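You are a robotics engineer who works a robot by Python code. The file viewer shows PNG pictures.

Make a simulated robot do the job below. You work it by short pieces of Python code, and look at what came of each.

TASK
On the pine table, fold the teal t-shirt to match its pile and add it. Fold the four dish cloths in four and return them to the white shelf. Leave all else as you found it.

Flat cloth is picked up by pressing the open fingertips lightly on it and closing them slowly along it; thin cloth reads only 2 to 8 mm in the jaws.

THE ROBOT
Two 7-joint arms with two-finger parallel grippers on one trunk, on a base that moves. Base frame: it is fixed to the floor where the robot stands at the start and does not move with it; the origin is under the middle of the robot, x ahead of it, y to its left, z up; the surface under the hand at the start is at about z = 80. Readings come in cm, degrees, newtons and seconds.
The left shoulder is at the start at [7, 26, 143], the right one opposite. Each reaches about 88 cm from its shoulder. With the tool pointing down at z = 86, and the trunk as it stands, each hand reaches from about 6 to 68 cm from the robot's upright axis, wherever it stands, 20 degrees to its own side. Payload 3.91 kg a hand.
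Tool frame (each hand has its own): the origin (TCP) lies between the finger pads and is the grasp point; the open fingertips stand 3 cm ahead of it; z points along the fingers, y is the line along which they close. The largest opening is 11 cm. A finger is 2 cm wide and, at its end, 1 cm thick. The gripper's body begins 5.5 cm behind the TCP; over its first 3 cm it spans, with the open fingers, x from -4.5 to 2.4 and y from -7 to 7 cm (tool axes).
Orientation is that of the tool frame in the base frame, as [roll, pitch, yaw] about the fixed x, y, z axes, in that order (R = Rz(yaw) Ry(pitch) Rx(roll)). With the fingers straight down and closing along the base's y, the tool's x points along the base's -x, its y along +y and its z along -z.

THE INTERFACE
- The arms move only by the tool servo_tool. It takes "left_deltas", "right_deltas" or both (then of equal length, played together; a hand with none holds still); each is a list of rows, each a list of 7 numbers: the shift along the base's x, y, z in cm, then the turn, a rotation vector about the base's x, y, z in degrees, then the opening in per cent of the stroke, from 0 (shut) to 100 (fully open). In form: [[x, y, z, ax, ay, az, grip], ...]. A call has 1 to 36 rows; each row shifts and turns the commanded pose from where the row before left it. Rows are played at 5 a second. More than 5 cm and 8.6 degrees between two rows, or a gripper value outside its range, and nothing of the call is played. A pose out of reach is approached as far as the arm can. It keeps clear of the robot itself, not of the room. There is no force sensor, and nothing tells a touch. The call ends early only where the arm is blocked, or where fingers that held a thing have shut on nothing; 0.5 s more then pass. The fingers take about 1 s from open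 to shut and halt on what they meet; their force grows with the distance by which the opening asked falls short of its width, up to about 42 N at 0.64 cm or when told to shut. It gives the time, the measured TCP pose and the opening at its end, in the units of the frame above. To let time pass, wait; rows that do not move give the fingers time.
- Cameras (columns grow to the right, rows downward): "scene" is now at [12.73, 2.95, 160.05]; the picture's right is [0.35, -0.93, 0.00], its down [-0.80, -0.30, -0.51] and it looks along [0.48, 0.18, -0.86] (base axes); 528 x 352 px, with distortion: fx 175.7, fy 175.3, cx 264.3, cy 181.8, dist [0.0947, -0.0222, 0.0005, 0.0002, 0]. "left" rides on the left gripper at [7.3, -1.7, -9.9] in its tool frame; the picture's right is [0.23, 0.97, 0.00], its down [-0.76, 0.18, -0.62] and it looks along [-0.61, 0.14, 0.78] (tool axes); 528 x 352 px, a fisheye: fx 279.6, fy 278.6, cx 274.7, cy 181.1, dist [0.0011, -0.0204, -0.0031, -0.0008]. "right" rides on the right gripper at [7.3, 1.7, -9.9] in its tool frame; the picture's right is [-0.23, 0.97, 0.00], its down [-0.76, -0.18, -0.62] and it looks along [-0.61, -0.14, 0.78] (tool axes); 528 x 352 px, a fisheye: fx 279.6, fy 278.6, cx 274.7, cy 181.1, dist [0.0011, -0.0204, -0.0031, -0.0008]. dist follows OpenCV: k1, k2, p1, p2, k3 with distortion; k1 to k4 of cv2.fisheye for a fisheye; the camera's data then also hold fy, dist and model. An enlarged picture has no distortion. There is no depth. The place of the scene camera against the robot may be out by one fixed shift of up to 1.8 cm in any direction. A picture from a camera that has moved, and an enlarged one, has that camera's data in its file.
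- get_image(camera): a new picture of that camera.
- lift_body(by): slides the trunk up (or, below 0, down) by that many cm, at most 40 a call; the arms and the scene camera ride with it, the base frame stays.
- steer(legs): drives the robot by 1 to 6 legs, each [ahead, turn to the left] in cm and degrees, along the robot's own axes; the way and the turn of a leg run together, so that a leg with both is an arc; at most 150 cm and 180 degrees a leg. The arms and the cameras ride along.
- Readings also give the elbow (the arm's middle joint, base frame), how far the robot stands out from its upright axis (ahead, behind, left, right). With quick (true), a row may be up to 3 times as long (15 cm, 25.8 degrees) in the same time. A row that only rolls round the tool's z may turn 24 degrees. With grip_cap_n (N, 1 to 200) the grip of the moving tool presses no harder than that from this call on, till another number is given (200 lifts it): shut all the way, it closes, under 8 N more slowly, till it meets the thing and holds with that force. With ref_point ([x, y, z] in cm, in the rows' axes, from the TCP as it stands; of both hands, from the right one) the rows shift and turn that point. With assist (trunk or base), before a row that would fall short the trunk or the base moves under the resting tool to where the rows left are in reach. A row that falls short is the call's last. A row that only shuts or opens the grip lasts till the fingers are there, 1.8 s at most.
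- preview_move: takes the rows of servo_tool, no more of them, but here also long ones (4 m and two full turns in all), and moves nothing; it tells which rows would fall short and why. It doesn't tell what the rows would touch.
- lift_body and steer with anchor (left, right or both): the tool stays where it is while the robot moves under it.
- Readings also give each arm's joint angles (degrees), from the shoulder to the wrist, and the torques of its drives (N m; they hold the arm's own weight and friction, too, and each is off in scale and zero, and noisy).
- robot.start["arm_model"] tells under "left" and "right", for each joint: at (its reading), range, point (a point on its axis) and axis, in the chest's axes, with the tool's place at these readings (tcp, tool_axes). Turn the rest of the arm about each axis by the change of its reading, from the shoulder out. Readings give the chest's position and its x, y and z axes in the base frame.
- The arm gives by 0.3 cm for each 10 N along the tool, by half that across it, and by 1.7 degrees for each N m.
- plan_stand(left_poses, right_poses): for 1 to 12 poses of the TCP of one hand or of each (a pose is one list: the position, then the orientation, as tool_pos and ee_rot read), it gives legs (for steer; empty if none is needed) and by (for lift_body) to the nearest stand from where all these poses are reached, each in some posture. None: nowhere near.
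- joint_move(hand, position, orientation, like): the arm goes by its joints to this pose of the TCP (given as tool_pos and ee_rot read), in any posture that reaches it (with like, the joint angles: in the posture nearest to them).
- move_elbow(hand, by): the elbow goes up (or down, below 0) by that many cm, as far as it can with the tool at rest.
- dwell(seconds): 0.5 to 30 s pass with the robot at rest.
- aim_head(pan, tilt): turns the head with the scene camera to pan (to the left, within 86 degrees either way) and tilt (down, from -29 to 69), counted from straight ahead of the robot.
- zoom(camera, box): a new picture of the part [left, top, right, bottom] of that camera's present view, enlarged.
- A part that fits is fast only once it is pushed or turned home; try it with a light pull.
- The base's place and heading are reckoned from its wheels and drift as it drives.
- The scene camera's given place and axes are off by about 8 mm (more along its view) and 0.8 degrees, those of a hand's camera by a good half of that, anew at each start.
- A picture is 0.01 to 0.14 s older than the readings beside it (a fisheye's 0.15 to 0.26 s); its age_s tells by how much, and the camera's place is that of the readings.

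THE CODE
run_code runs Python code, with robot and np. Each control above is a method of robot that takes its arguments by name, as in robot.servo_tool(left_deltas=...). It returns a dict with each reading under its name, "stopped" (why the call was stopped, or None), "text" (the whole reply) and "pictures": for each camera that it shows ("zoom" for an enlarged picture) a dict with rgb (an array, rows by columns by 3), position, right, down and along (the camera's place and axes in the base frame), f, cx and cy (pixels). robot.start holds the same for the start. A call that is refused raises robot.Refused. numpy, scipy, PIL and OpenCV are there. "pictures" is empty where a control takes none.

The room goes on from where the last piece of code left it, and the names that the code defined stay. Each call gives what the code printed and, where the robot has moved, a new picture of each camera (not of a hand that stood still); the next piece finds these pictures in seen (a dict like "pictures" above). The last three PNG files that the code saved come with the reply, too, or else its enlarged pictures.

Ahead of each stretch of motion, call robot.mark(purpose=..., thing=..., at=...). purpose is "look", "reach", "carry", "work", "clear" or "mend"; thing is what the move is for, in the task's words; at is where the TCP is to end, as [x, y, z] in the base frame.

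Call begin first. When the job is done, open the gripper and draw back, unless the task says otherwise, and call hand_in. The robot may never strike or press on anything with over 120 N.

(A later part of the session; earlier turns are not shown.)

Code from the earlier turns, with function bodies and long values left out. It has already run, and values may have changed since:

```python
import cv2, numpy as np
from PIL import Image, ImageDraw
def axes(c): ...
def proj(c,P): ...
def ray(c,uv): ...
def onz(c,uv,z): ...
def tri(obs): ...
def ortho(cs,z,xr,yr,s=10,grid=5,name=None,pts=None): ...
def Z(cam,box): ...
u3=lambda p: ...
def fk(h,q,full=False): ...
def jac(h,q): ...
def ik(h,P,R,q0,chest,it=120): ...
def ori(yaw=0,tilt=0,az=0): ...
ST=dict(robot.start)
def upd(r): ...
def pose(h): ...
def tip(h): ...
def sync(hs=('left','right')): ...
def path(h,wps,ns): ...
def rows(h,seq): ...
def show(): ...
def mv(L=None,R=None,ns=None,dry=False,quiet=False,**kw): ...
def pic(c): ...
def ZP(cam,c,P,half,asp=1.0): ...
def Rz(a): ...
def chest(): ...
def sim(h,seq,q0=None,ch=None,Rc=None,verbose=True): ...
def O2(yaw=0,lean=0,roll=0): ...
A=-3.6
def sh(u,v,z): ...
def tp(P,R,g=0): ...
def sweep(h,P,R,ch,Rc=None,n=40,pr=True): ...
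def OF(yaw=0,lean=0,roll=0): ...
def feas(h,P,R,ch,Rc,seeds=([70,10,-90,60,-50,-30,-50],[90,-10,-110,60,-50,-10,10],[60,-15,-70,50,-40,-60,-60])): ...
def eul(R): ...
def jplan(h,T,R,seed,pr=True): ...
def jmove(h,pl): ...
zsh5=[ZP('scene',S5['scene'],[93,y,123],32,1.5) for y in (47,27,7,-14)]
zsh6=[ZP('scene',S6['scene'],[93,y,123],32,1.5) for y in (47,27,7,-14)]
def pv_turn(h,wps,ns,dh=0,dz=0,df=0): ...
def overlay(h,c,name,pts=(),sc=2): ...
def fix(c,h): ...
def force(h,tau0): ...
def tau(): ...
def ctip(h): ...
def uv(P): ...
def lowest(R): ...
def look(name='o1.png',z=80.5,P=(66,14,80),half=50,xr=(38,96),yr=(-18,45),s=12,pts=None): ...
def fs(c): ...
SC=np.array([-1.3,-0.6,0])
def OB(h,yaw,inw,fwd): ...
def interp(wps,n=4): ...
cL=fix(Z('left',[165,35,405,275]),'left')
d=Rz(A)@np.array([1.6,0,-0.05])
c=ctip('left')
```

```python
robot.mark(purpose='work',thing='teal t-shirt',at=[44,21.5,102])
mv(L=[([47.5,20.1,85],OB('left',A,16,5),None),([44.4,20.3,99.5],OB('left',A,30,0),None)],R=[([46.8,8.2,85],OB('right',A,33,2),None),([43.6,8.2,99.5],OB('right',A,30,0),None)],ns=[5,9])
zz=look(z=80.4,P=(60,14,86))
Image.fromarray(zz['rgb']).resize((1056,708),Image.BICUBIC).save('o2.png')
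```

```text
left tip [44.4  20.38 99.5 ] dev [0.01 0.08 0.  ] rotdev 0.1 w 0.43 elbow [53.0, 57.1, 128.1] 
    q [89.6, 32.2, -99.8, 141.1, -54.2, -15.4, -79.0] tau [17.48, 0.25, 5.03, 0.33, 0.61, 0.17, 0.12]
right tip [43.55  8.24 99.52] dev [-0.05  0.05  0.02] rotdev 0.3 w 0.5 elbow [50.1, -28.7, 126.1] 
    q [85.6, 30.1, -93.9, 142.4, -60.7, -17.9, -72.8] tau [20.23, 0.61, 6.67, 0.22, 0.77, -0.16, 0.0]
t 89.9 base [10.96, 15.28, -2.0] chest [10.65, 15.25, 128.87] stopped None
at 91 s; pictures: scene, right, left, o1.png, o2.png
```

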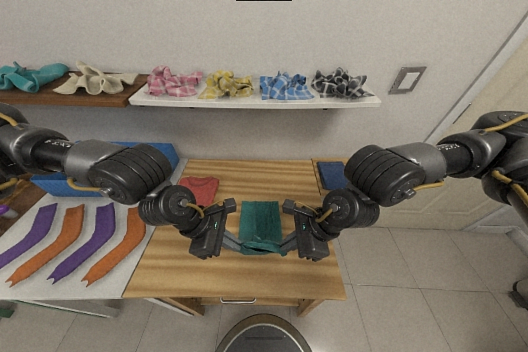

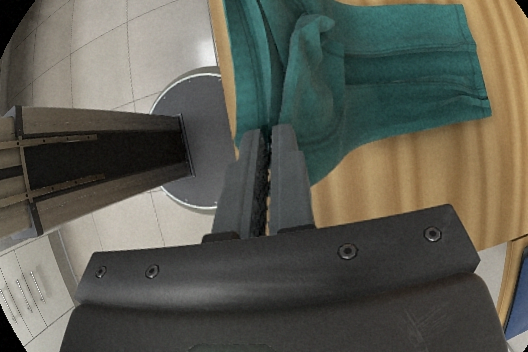

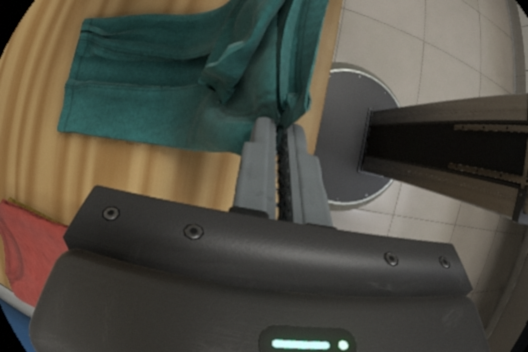

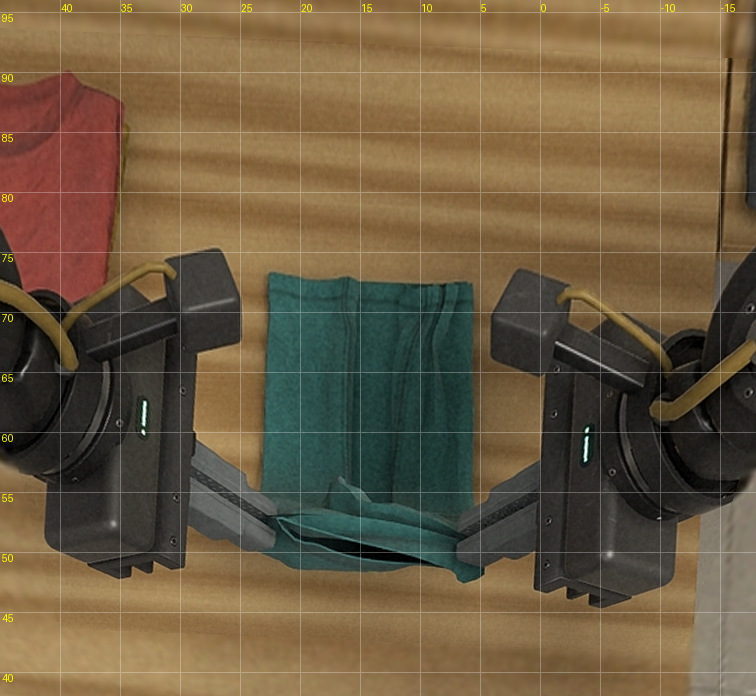

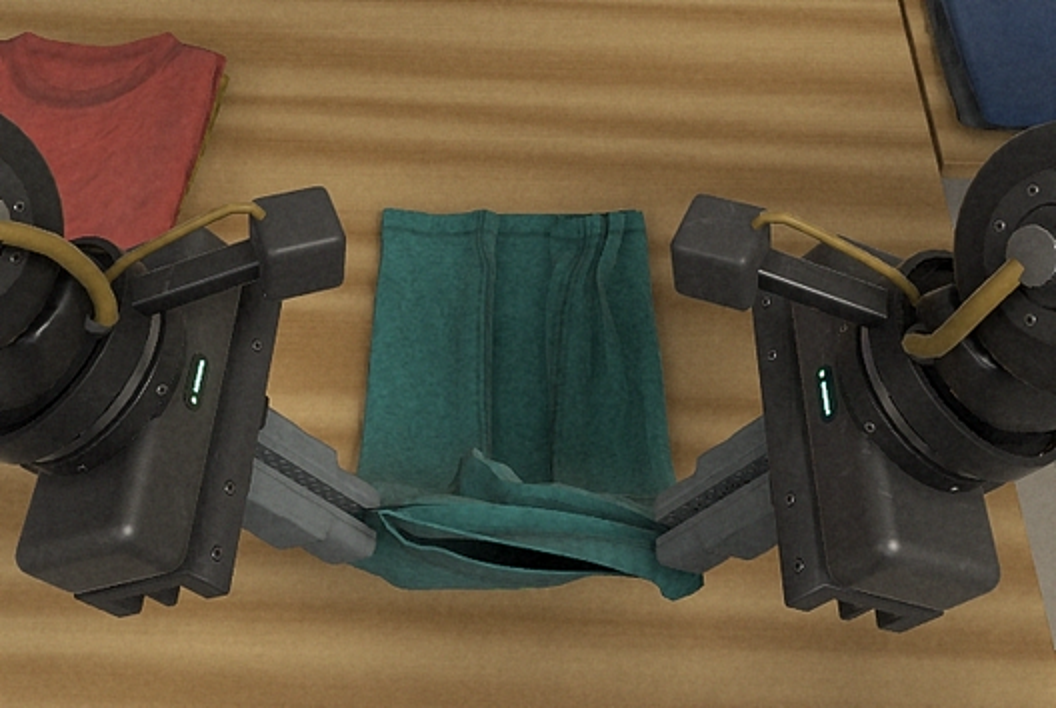

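```python
def two(wl,ns,yaw=-2.5,half=6.0,**kw):
    """wl: list of (centre xyz, inw, fwd, opening)"""
    off=Rz(yaw)@np.array([0,half,0])
    return mv(L=[(np.array(c,float)+off,OB('left',yaw,i,f),g) for c,i,f,g in wl],R=[(np.array(c,float)-off,OB('right',yaw,i,f),g) for c,i,f,g in wl],ns=ns,**kw)
robot.mark(purpose='work',thing='teal t-shirt',at=[69.5,21,86])
W=[([52,14.5,97.3],30,-4,None),([61,14.4,93.3],30,-11,None),([66.5,14.3,88],30,-17,None),([69,14.2,83.4],30,-20,None)]
two(W,[4,4,4,4],half=6.1)
zz=look(z=81.5,P=(60,14,82))
Image.fromarray(zz['rgb']).resize((1056,708),Image.BICUBIC).save('o2.png')
```

```text
left tip [69.31 20.33 83.36] dev [ 0.04  0.05 -0.04] rotdev 0.2 w 0.42 elbow [55.4, 40.3, 119.2] 
    q [77.7, 5.3, -120.5, 39.9, -49.3, 49.6, -127.1] tau [25.75, 0.43, 3.59, -2.11, -0.06, 0.72, 0.24]
right tip [68.72  8.08 83.46] dev [-0.03 -0.03  0.06] rotdev 0.4 w 0.5 elbow [53.1, -11.0, 118.6] 
    q [76.4, 1.9, -116.7, 35.7, -53.8, 47.7, -129.9] tau [29.24, 0.0, 4.2, -1.73, 0.1, 0.22, -0.04]
t 94.3 base [10.96, 15.28, -2.1] chest [10.67, 15.26, 128.86] stopped None
at 94 s; pictures: scene, right, left, o1.png, o2.png
```

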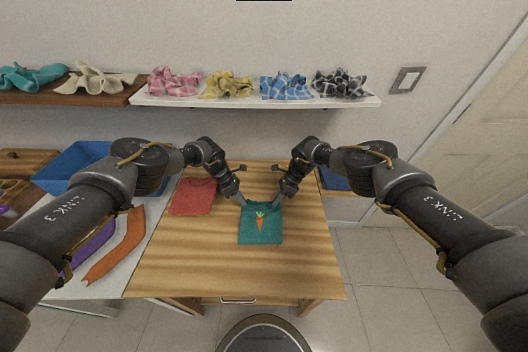

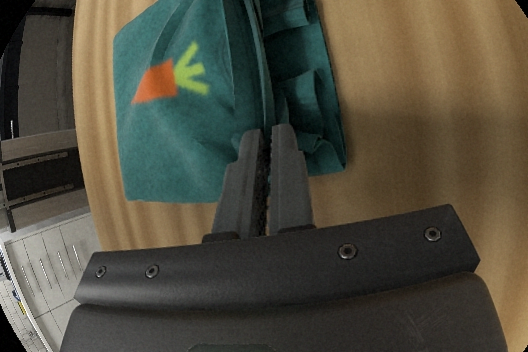

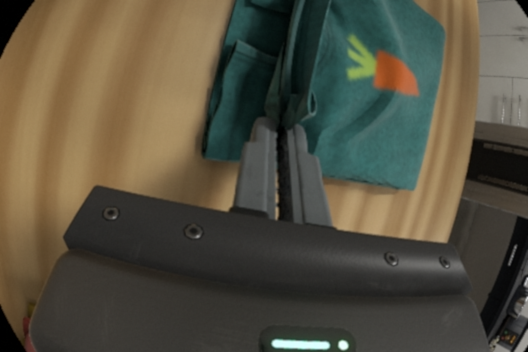

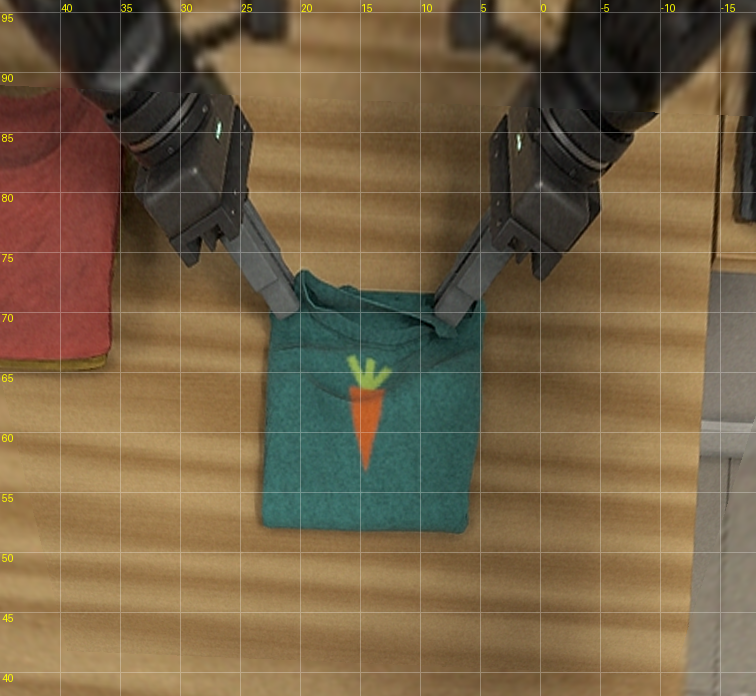

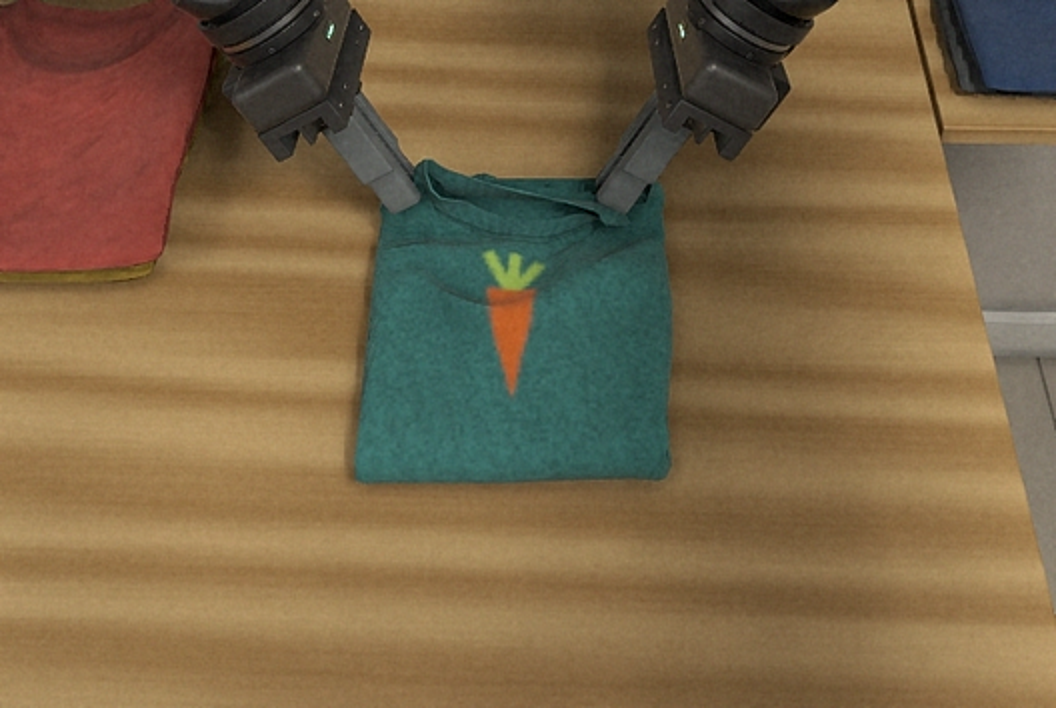

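```python
two([([69.5,14.2,82.4],30,-20,None)],[2],half=6.1,quiet=True)
robot.mark(purpose='clear',thing='teal t-shirt',at=[70,24,92])
two([([69.6,14.2,82.7],30,-8,3.6)],[4],half=6.0,quiet=True)
two([([70.6,14.15,82.5],30,0,3.6),([75.5,13.95,82.4],32,12,3.6),([75,14,87],30,12,3.8)],[2,5,3],half=5.3)
zz=look(z=81.5,P=(62,14,82),half=35)
Image.fromarray(zz['rgb']).resize((1056,708),Image.BICUBIC).save('o2.png')
```

```text
left tip [75.22 19.35 86.99] dev [ 0.    0.05 -0.  ] rotdev 0.2 w 3.87 elbow [55.0, 49.5, 121.7] 
    q [80.3, 19.7, -108.4, 70.7, -36.1, 8.2, -129.5] tau [25.14, 0.14, 6.28, -0.76, 0.73, 0.35, 0.09]
right tip [74.75  8.68 87.06] dev [-0.01 -0.03  0.06] rotdev 0.3 w 3.89 elbow [52.0, -20.9, 119.4] 
    q [76.0, 17.4, -98.6, 68.2, -42.9, 3.6, -133.7] tau [27.83, 0.01, 8.12, -0.25, 1.12, 0.13, 0.04]
t 99.7 base [10.96, 15.28, -2.1] chest [10.64, 15.25, 128.79] stopped None
at 100 s; pictures: scene, right, left, o1.png, o2.png
```

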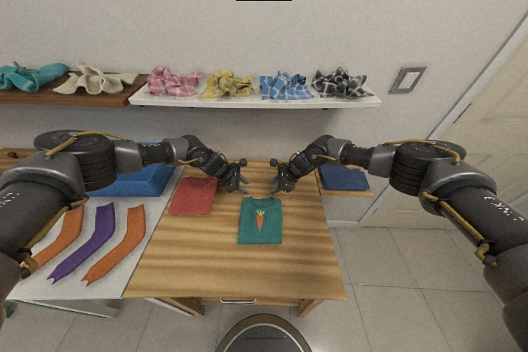

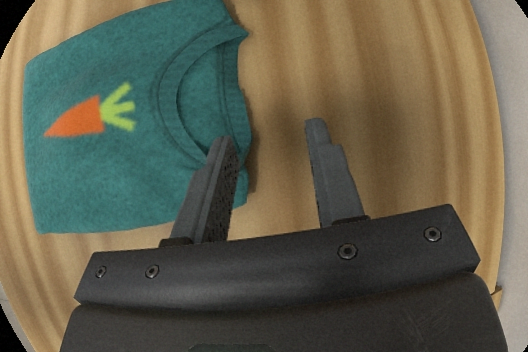

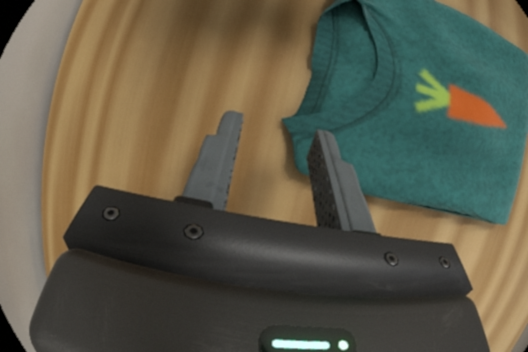

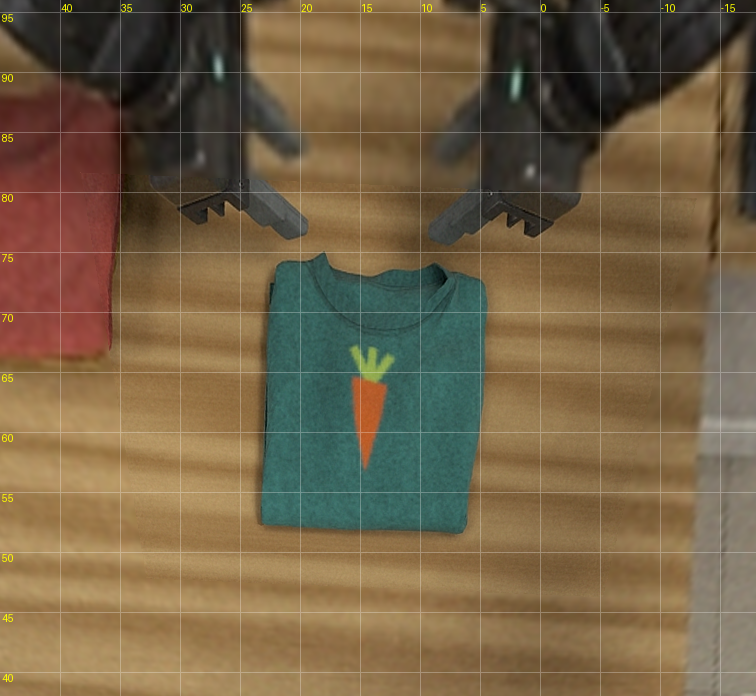

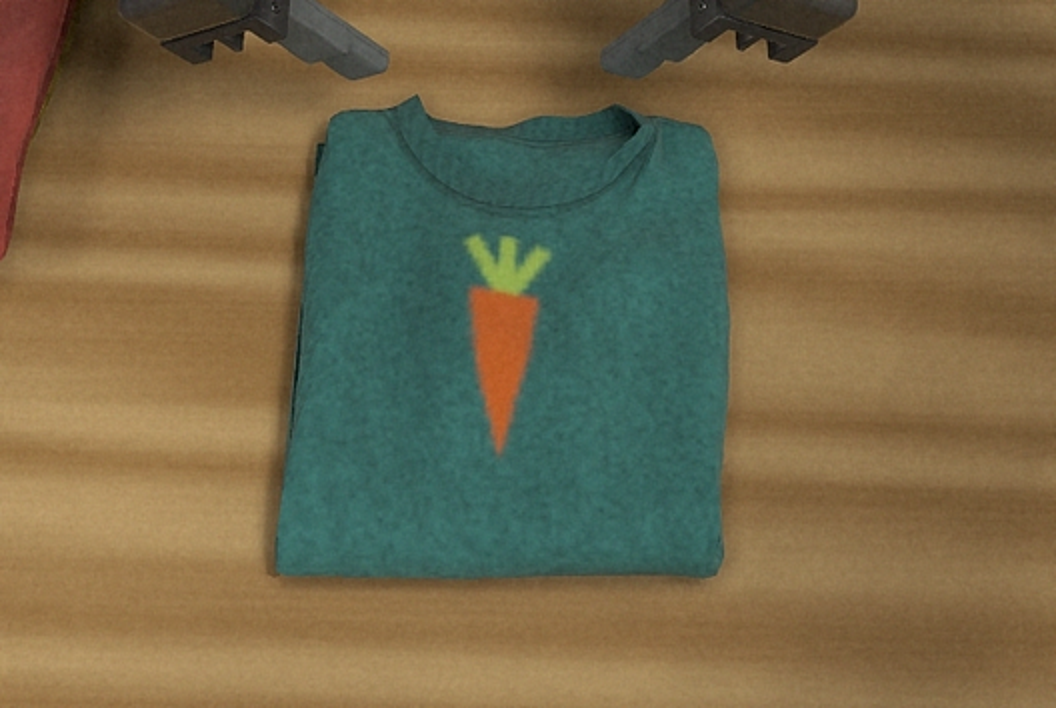

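```python
def fs0(c,hd=-3.5):
    c=dict(c); c['position']=np.array(c['position'])+Rz(hd)@SC; return c
print('top corner',tri([(fs0(zsh5[3]),(456,277)),(fs0(zsh6[3]),(502,272))]))
print('low corner',tri([(fs0(zsh5[3]),(450,297)),(fs0(zsh6[3]),(488,301))]))
print('back corner',tri([(fs0(zsh5[3]),(369,122)),(fs0(zsh6[3]),(392,135))]))
print('black FR',tri([(fs0(zsh5[3]),(431,242)),(fs0(zsh6[3]),(467,238))]))
print('black FL',tri([(fs0(zsh5[3]),(187,248)),(fs0(zsh6[3]),(175,244))]))
print('blue FL',tri([(fs0(zsh5[2]),(188,245)),(fs0(zsh6[2]),(176,243))]))
CAL=[]
zc1=ZP('scene',pic('scene'),[75,14,87],22,1.5)
def overlay2(c,name,sc=2):
    I=Image.fromarray(c['rgb']); I=I.resize((I.size[0]*sc,I.size[1]*sc),Image.BICUBIC); D=ImageDraw.Draw(I)
    for h in('left','right'):
        p,R=pose(h); w=ST[h+'_width']/2
        for s in(-1,1):
            Q=np.array([[1,s*w,3],[1,s*(w+1),3],[-1,s*(w+1),3],[-1,s*w,3],[1,s*w,3],[1,s*w,0]])@R.T+p
            D.line([tuple((u+0.5)*sc) for u in proj(c,Q)],fill='red')
    I.save(name)
overlay2(fs(zc1),'o3.png')
robot.mark(purpose='reach',thing='teal t-shirt',at=[53,21.5,87])
two([([63,14.5,88.5],24,10,3.8),([53.8,14.7,84.3],18,10,3.8)],[4,5],half=6.6)
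ortho(fix(pic('left'),'left'),80.8,(44,64),(8,30),s=28,grid=2,name='o1.png'); ortho(fix(pic('right'),'right'),80.8,(44,64),(0,22),s=28,grid=2,name='o2.png');
```

```text
top corner (array([ 79.66, -24.89, 121.82]), [0.05, 0.05])
low corner (array([ 80.12, -25.29, 119.85]), [0.06, 0.06])
back corner (array([101.41, -26.76, 122.  ]), [0.41, 0.41])
black FR (array([ 83.58, -24.53, 122.11]), [0.01, 0.01])
black FL (array([ 84.1 ,  -6.98, 122.  ]), [0.02, 0.02])
blue FL (array([ 83.85,  12.46, 121.91]), [0.0, 0.0])
left tip [54.11 21.39 84.31] dev [0.03 0.1  0.01] rotdev 0.4 w 3.87 elbow [53.7, 52.9, 120.2] 
    q [77.8, 25.0, -111.5, 115.1, -48.9, -28.8, -102.0] tau [19.51, 1.3, 5.3, 1.12, 0.38, 0.17, 0.13]
right tip [53.5   8.12 84.38] dev [-0.03  0.01  0.08] rotdev 0.3 w 3.89 elbow [50.2, -24.2, 117.1] 
    q [72.1, 22.6, -102.5, 113.2, -57.2, -31.3, -101.0] tau [21.4, 0.83, 7.32, 1.06, 0.78, -0.08, 0.0]
t 101.9 base [10.96, 15.28, -2.0] chest [10.66, 15.28, 128.79] stopped None
at 102 s; pictures: scene, right, left, o3.png, o1.png, o2.png
```

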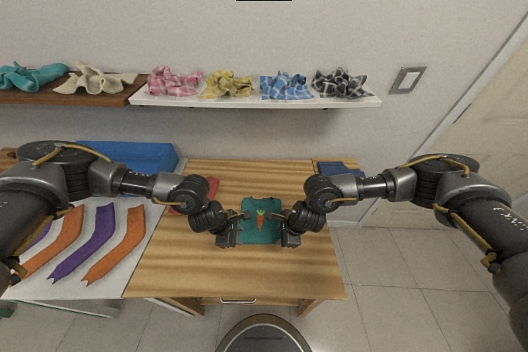

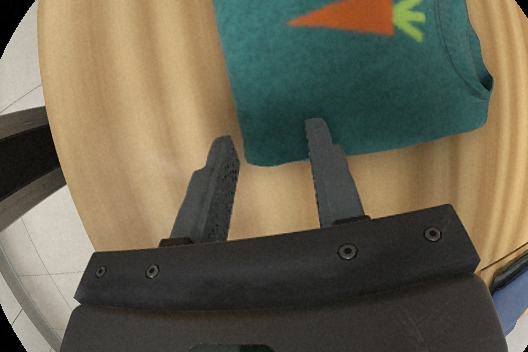

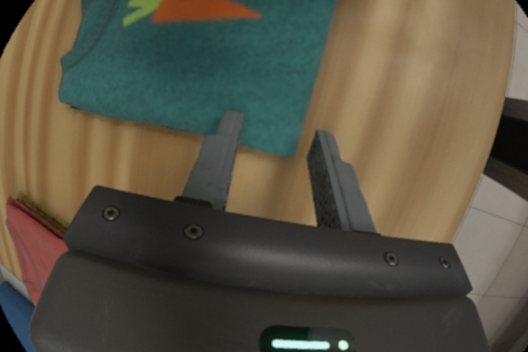

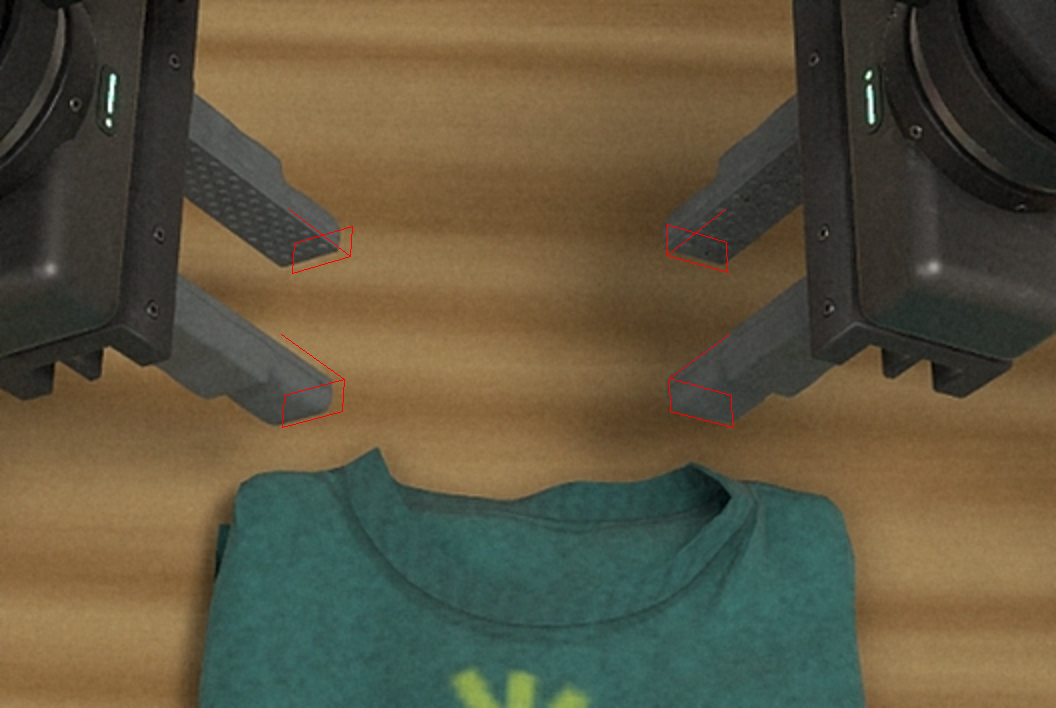

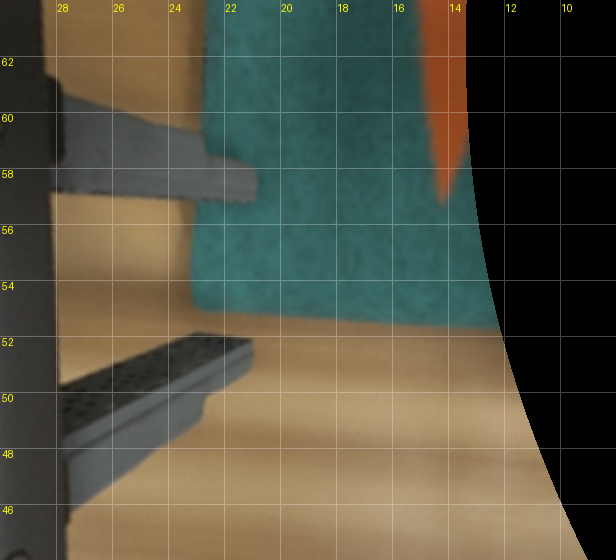

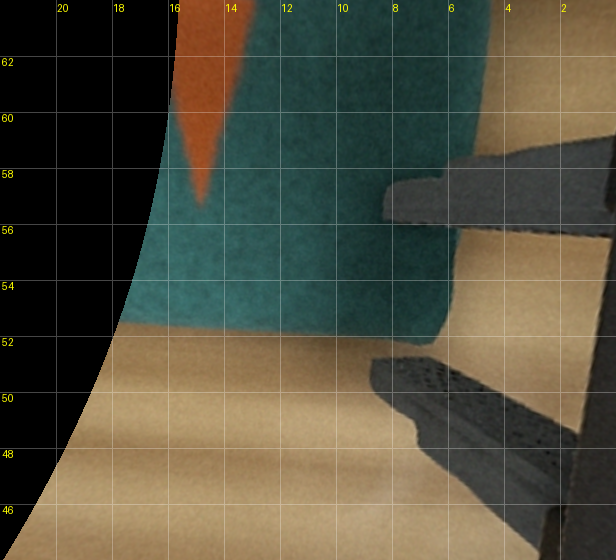

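```python
robot.mark(purpose='reach',thing='teal t-shirt',at=[54.5,22,83])
two([([53.9,14.6,81.8],20,10,None),([53.9,14.6,80.48],20,10,None)],[2,3],half=6.4,yaw=-4.2,quiet=True); print(tip('left'),tip('right'))
two([([53.9,14.6,80.48],20,10,3.3),([54.7,14.55,80.44],20,13,1.8),([55.1,14.5,80.42],20,17,0.6),([55.1,14.5,80.42],20,17,0)],[1,4,3,1],half=6.4,yaw=-4.2)
zl8=Z('left',[165,35,405,275]); zr8=Z('right',[155,45,395,285])
```

```text
[54.33 21.07 80.8 ] [53.42  8.21 80.84]
left tip [55.42 20.91 80.88] dev [-0.15  0.03  0.45] rotdev 0.2 w 0.82 elbow [52.1, 54.2, 116.4] 
    q [71.3, 26.9, -112.6, 111.2, -37.6, -36.3, -118.1] tau [15.74, 1.87, 3.31, -0.14, -0.27, -0.08, 0.18]
right tip [54.48  8.12 80.93] dev [-0.16 -0.01  0.5 ] rotdev 0.5 w 0.82 elbow [48.1, -25.5, 113.3] 
    q [65.5, 24.8, -104.1, 110.8, -45.5, -41.5, -113.8] tau [17.74, 1.94, 4.46, 0.21, -0.09, -0.12, -0.02]
t 110.3 base [10.96, 15.28, -2.0] chest [10.46, 15.25, 128.79] stopped None
at 110 s; pictures: scene, right, left, 235_zoom.png, 236_zoom.png
```

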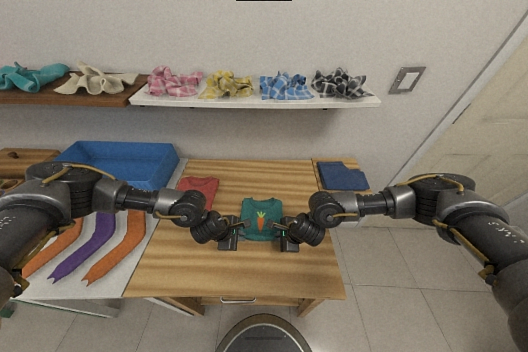

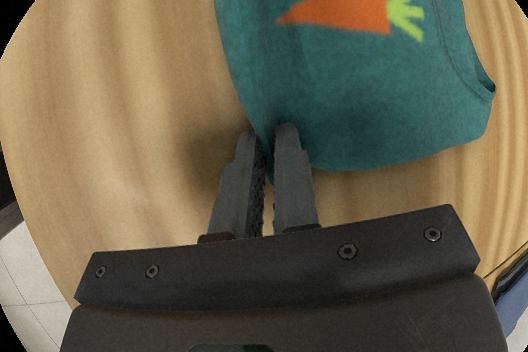

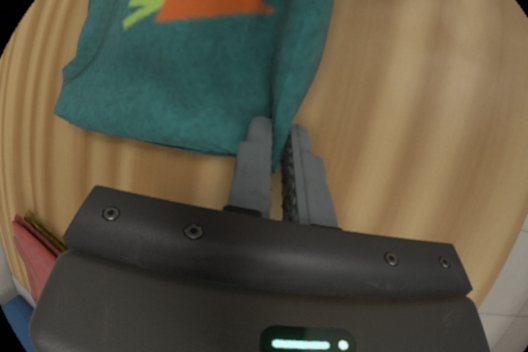

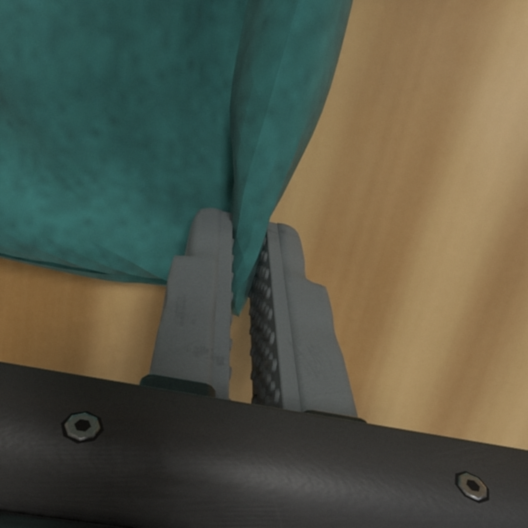

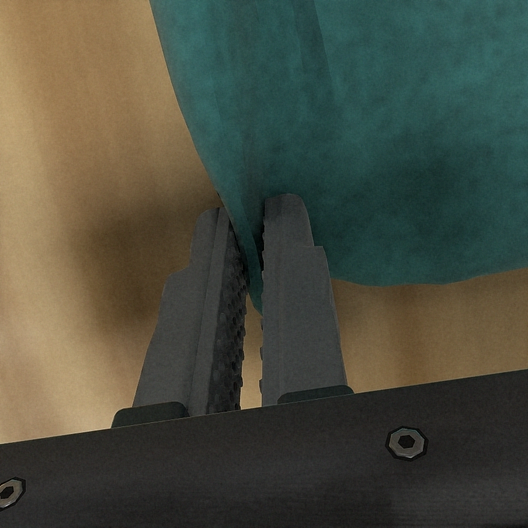

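```python
robot.mark(purpose='carry',thing='teal t-shirt',at=[64,21.5,108])
two([([56.5,14.5,87],20,22,None),([62,14.4,98],22,34,None),([66,14.3,105.5],22,45,None)],[4,5,5],half=6.4,yaw=-4.2)
zz=ZP('scene',pic('scene'),[66,14,95],40,1.5)
zl8=pic('left'); zr8=pic('right')
```

```text
left tip [ 66.44  20.7  105.53] dev [-0.03  0.02  0.02] rotdev 0.2 w 0.74 elbow [53.1, 56.8, 131.2] 
    q [95.1, 31.5, -103.0, 126.6, -49.7, -44.4, -109.6] tau [20.23, 0.76, 6.06, -0.86, 0.52, -0.67, 0.07]
right tip [ 65.55   7.88 105.65] dev [ 0.01 -0.04  0.14] rotdev 0.3 w 0.7 elbow [51.9, -24.9, 129.7] 
    q [91.9, 23.8, -96.4, 125.7, -65.9, -48.6, -94.0] tau [23.0, 1.5, 8.28, -0.55, 0.45, -0.64, 0.03]
t 113.6 base [10.96, 15.28, -2.0] chest [10.67, 15.24, 128.87] stopped None
at 115 s; pictures: scene, right, left, 241_zoom.png
```

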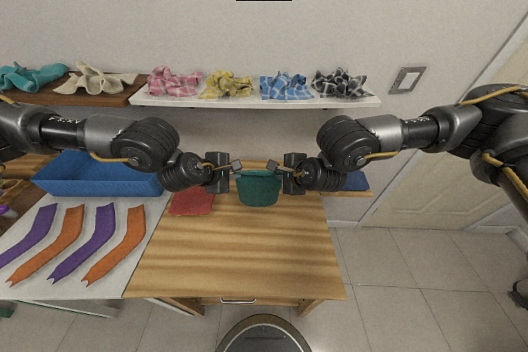

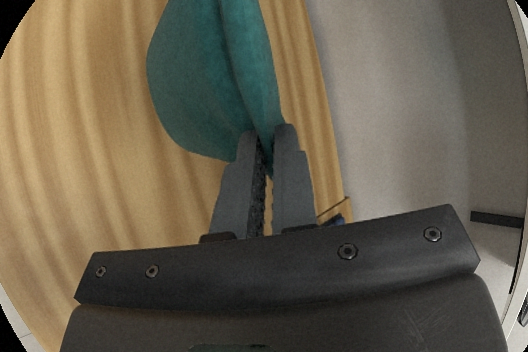

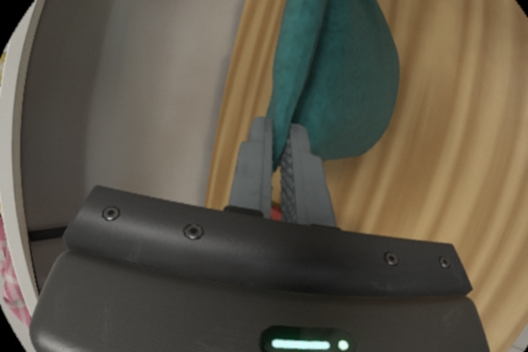

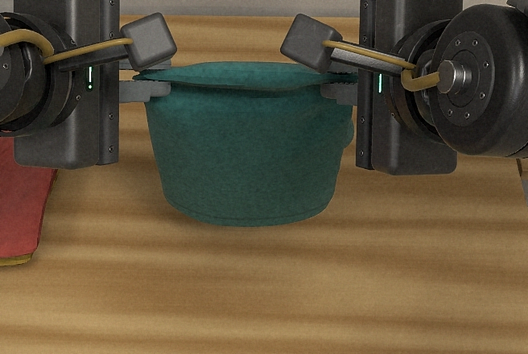

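```python
za=Z('right',[120,0,330,200]); zb=Z('left',[230,0,430,200]); zc=ZP('scene',pic('scene'),[66,14,97],24,1.5)
cl,cr=fix(zl8,'left'),fix(zr8,'right')
print(onz(cl,[[398,60],[390,125],[360,155]],85)); print(onz(cr,[[147,65],[160,125],[190,152]],85))
print(onz(fs(zz),[[165,210],[245,226],[328,210]],85))
print('shelf low edge',onz(cl,[[22,130],[23,200],[30,260]],119.8),onz(cr,[[513,130],[518,200],[517,260]],119.8))
```

```text
[[66.77 10.04 85.  ]
 [66.57 18.04 85.  ]
 [69.61 22.34 85.  ]]
[[67.01 18.26 85.  ]
 [66.4  10.82 85.  ]
 [68.91  6.44 85.  ]]
[[68.6  22.84 85.  ]
 [66.42 15.1  85.  ]
 [67.94  6.99 85.  ]]
shelf low edge [[151.26  29.41 119.8 ]
 [134.99  45.84 119.8 ]
 [111.64  50.51 119.8 ]] [[ -39.53   35.62  119.8 ]
 [1261.67 -610.21  119.8 ]
 [ 114.32  -34.47  119.8 ]]
at 115 s; pictures: 245_zoom.png, 246_zoom.png, 248_zoom.png
```

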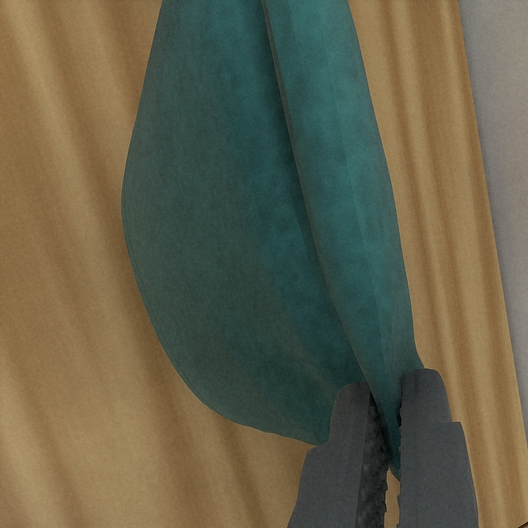

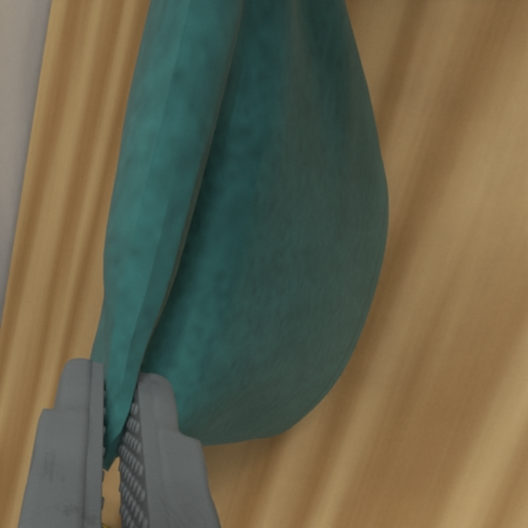

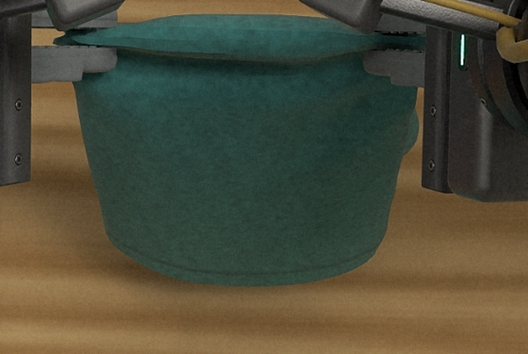

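```python
robot.mark(purpose='carry',thing='teal t-shirt',at=[57,44,108])
upd(robot.steer(legs=[[0,23]])); sync(); show()
SP={c:pic(c) for c in('scene','left','right')}
zz=ZP('scene',SP['scene'],[77,44,83],40,1.5)
ortho([fs(SP['scene']),fs(zz)],82.8,(58,98),(26,64),s=16,grid=2,name='o1.png')
ortho(fix(SP['left'],'left'),82.8,(58,98),(26,64),s=16,grid=2,name='o2.png'); ortho(fix(SP['right'],'right'),82.8,(58,98),(26,64),s=16,grid=2,name='o3.png');
```

```text
left tip [ 59.93  42.05 105.49] dev [0. 0. 0.] rotdev 0.0 w 0.74 elbow [33.7, 69.9, 131.3] 
    q [95.3, 31.2, -103.2, 126.6, -50.5, -44.7, -108.5] tau [20.17, 0.49, 5.7, -0.75, 0.32, -0.76, 0.16]
right tip [ 64.11  29.81 105.54] dev [0. 0. 0.] rotdev 0.0 w 0.7 elbow [64.3, -5.6, 129.7] 
    q [91.8, 23.8, -96.4, 125.6, -66.0, -48.5, -93.9] tau [23.91, -0.14, 7.85, -0.62, 0.37, -0.66, 0.01]
t 116.7 base [10.74, 15.22, 20.6] chest [10.74, 15.11, 128.87] stopped None
at 118 s; pictures: scene, right, left, o1.png, o2.png, o3.png
```

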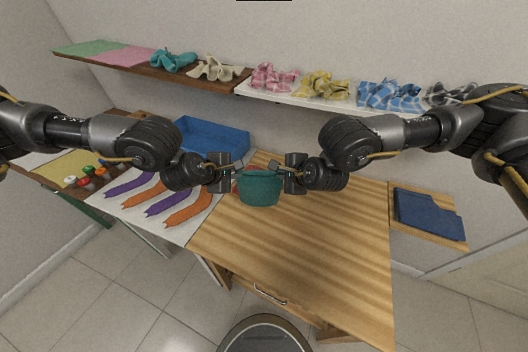

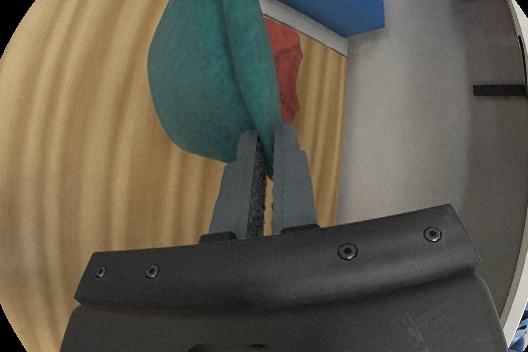

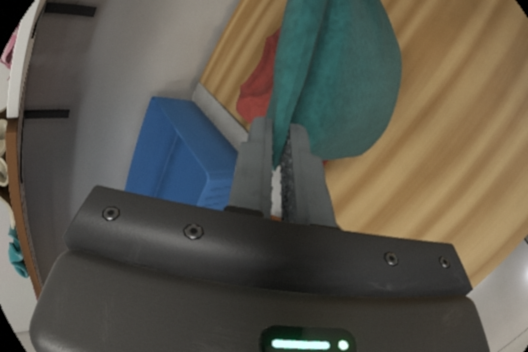

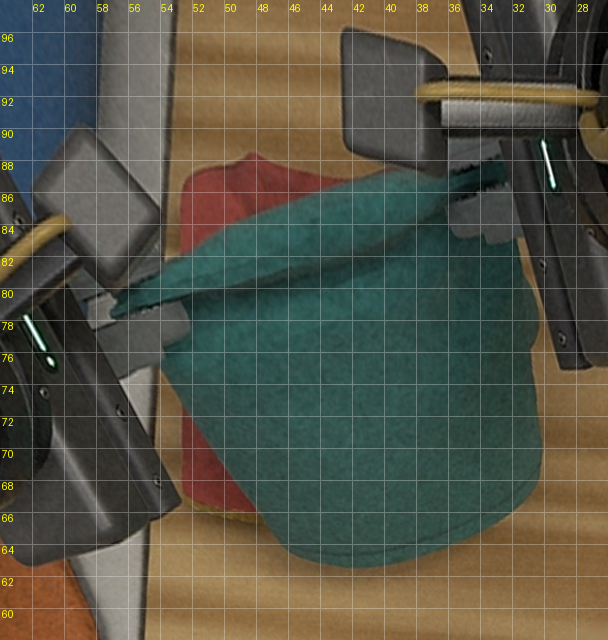

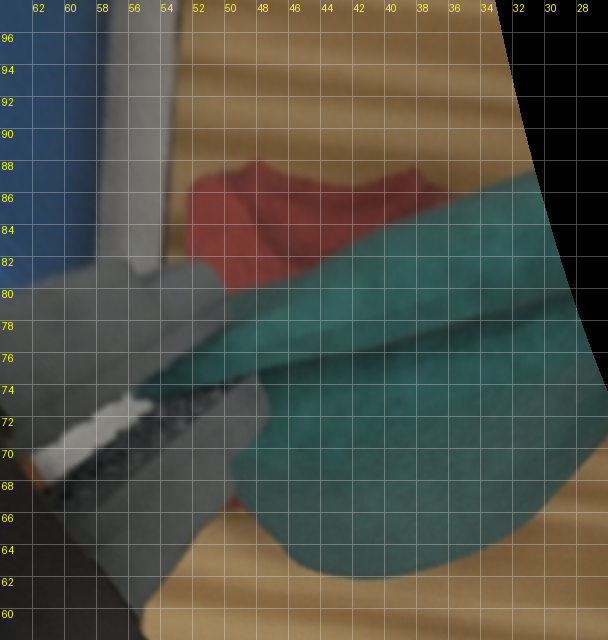

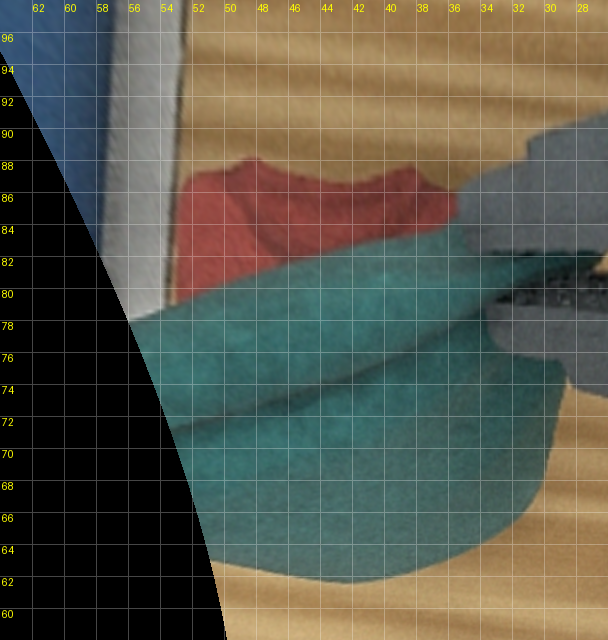

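```python
def body(T,R):
    B=np.array([[x,y,z] for x in(-4.5,2.4) for y in(-7,7) for z in(-8.5,-11.5)]+[[x,y,-12.9] for x in(5,10) for y in(-4,4)])
    return B@R.T+np.array(T,float)
def two2(wl,ns,half,**kw):
    """wl: (centre, yaw, inw, fwd, opening)"""
    o=lambda y:Rz(y)@np.array([0,half,0])
    return mv(L=[(np.array(c,float)+o(y),OB('left',y,i,f),g) for c,y,i,f,g in wl],R=[(np.array(c,float)-o(y),OB('right',y,i,f),g) for c,y,i,f,g in wl],ns=ns,**kw)
print(body([86,50,104],OB('left',-2.7,22,62)).round(1))
Wa=[([74,42,105.3],6,22,55,None),([85.5,43.4,104.2],-2.7,22,62,None)]
Wb=[([83.3,43.55,100.3],-2.7,22,60,None),([78,43.8,94.5],-2.7,22,54,None),([72.8,44.1,89.2],-2.7,22,46,None),([68.8,44.3,85.3],-2.7,22,40,None)]
two2(Wa+Wb,[6,7,3,4,4,4],6.4,dry=True)
robot.mark(purpose='carry',thing='teal t-shirt',at=[83.5,51,105.5])
two2(Wa,[6,8],6.4)
zz=ZP('scene',pic('scene'),[82,44,92],35,1.5)
```

```text
[[ 84.2  57.5 113.1]
 [ 81.8  58.7 114.4]
 [ 77.6  57.8 100.7]
 [ 75.2  59.  102. ]
 [ 81.6  51.2 114.3]
 [ 79.2  52.4 115.6]
 [ 75.   51.5 101.9]
 [ 72.6  52.7 103.2]
 [ 75.7  50.7 114. ]
 [ 71.9  50.9 107. ]
 [ 73.8  46.1 114.9]
 [ 70.1  46.3 107.8]]
rows 28 max step 2.8 cm 2.7 deg every row is in reach
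left tip [ 85.67  49.84 104.18] dev [-0.13  0.05 -0.03] rotdev 0.1 w 0.72 elbow [39.5, 63.0, 125.4] 
    q [86.6, 17.2, -115.9, 54.1, 0.1, 12.0, -160.3] tau [29.06, 0.92, 5.65, -2.17, 1.2, -0.2, 0.03]
right tip [ 85.14  37.13 104.19] dev [-0.06  0.13 -0.02] rotdev 0.3 w 0.69 elbow [63.0, 3.1, 126.9] 
    q [88.3, 10.2, -107.4, 78.6, -35.9, -55.1, -120.2] tau [29.47, 1.06, 8.69, -1.28, 0.96, -0.64, 0.02]
t 121.4 base [10.74, 15.22, 20.5] chest [10.64, 15.27, 128.94] stopped None
at 122 s; pictures: scene, right, left, 259_zoom.png
```

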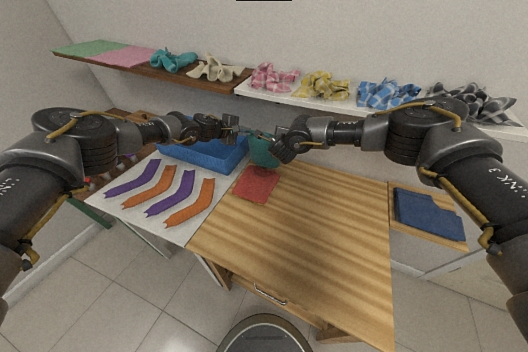

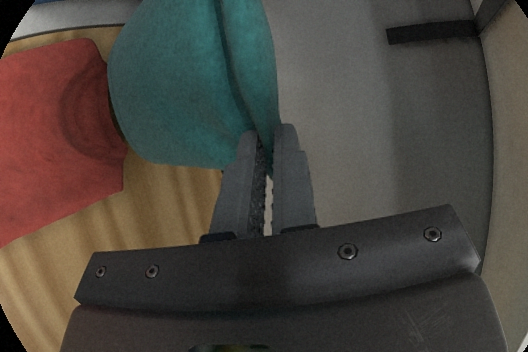

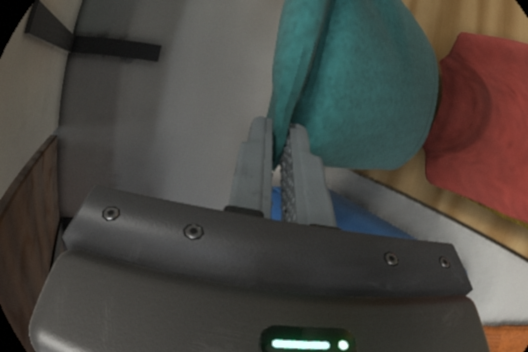

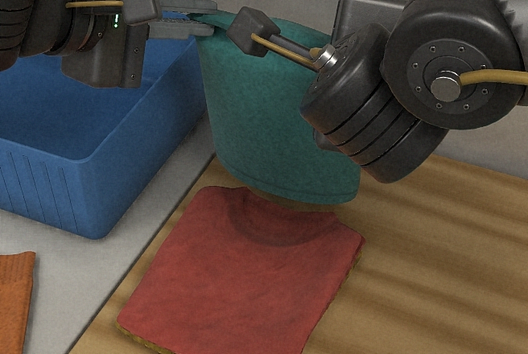

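```python
robot.mark(purpose='carry',thing='teal t-shirt',at=[67,51.5,88])
two2([([83.8,43.5,102.8],-2.7,22,61,None),([80.5,43.7,98.6],-2.7,22,57,None),([75.5,43.95,92.6],-2.7,22,50,None)],[3,4,5],6.4)
zz=ZP('scene',pic('scene'),[79,44,87],30,1.5)
```

```text
left tip [75.7  50.51 92.58] dev [-0.11  0.17 -0.03] rotdev 0.3 w 0.72 elbow [35.7, 67.3, 122.9] 
    q [82.6, 25.5, -120.3, 70.4, -2.3, 5.0, -161.0] tau [25.4, 1.13, 6.09, -1.86, 1.08, 0.1, 0.09]
right tip [75.07 37.71 92.63] dev [-0.13  0.15  0.03] rotdev 0.2 w 0.69 elbow [61.6, 4.1, 119.6] 
    q [76.9, 8.1, -104.1, 83.9, -42.1, -59.5, -111.2] tau [26.56, 0.52, 7.82, 0.02, 0.65, -0.52, 0.04]
t 125.4 base [10.74, 15.22, 20.5] chest [10.66, 15.32, 128.94] stopped None
at 125 s; pictures: scene, right, left, 264_zoom.png
```

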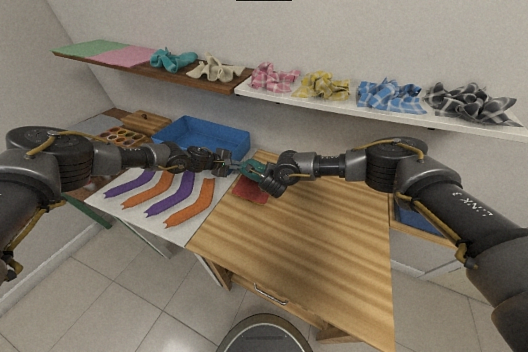

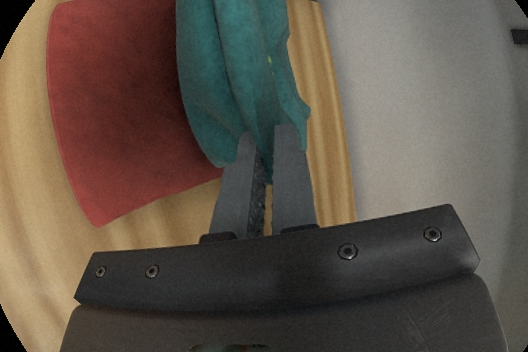

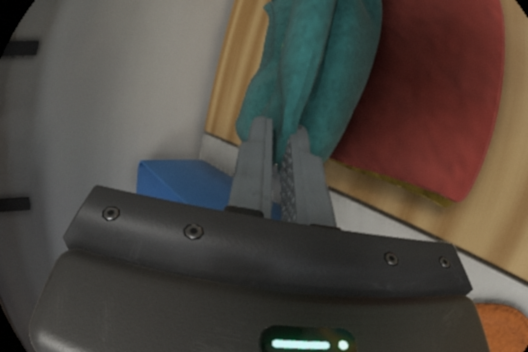

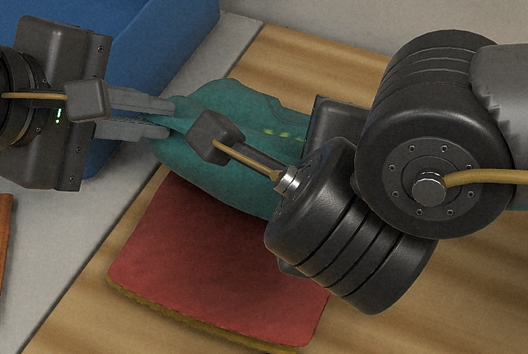

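```python
two2([([71.5,44.15,88.3],-2.7,22,44,None),([68.7,44.3,85.2],-2.7,22,40,None)],[4,4],6.4)
c=pic('scene'); zz=ZP('scene',c,[77,44,84],30,1.5)
ortho([fs(c),fs(zz)],84,(58,98),(26,64),s=16,grid=2,name='o1.png')
ortho(fix(pic('left'),'left'),84,(58,98),(26,64),s=16,grid=2,name='o2.png'); ortho(fix(pic('right'),'right'),84,(58,98),(26,64),s=16,grid=2,name='o3.png');
```

```text
left tip [68.95 50.71 85.3 ] dev [-0.06  0.02  0.1 ] rotdev 0.2 w 0.77 elbow [34.2, 68.4, 121.0] 
    q [79.6, 27.9, -123.3, 75.2, -6.1, 3.8, -159.6] tau [21.37, 1.97, 4.21, -0.9, 0.27, 0.43, 0.17]
right tip [68.37 38.01 85.32] dev [-0.04  0.11  0.11] rotdev 0.3 w 0.7 elbow [59.7, 4.9, 114.91] 
    q [69.4, 5.9, -103.2, 83.4, -42.9, -58.1, -107.2] tau [22.17, -1.15, 6.83, 0.69, 0.54, -0.04, 0.1]
t 127.4 base [10.74, 15.22, 20.5] chest [10.64, 15.23, 128.95] stopped None
at 127 s; pictures: scene, right, left, o1.png, o2.png, o3.png
```

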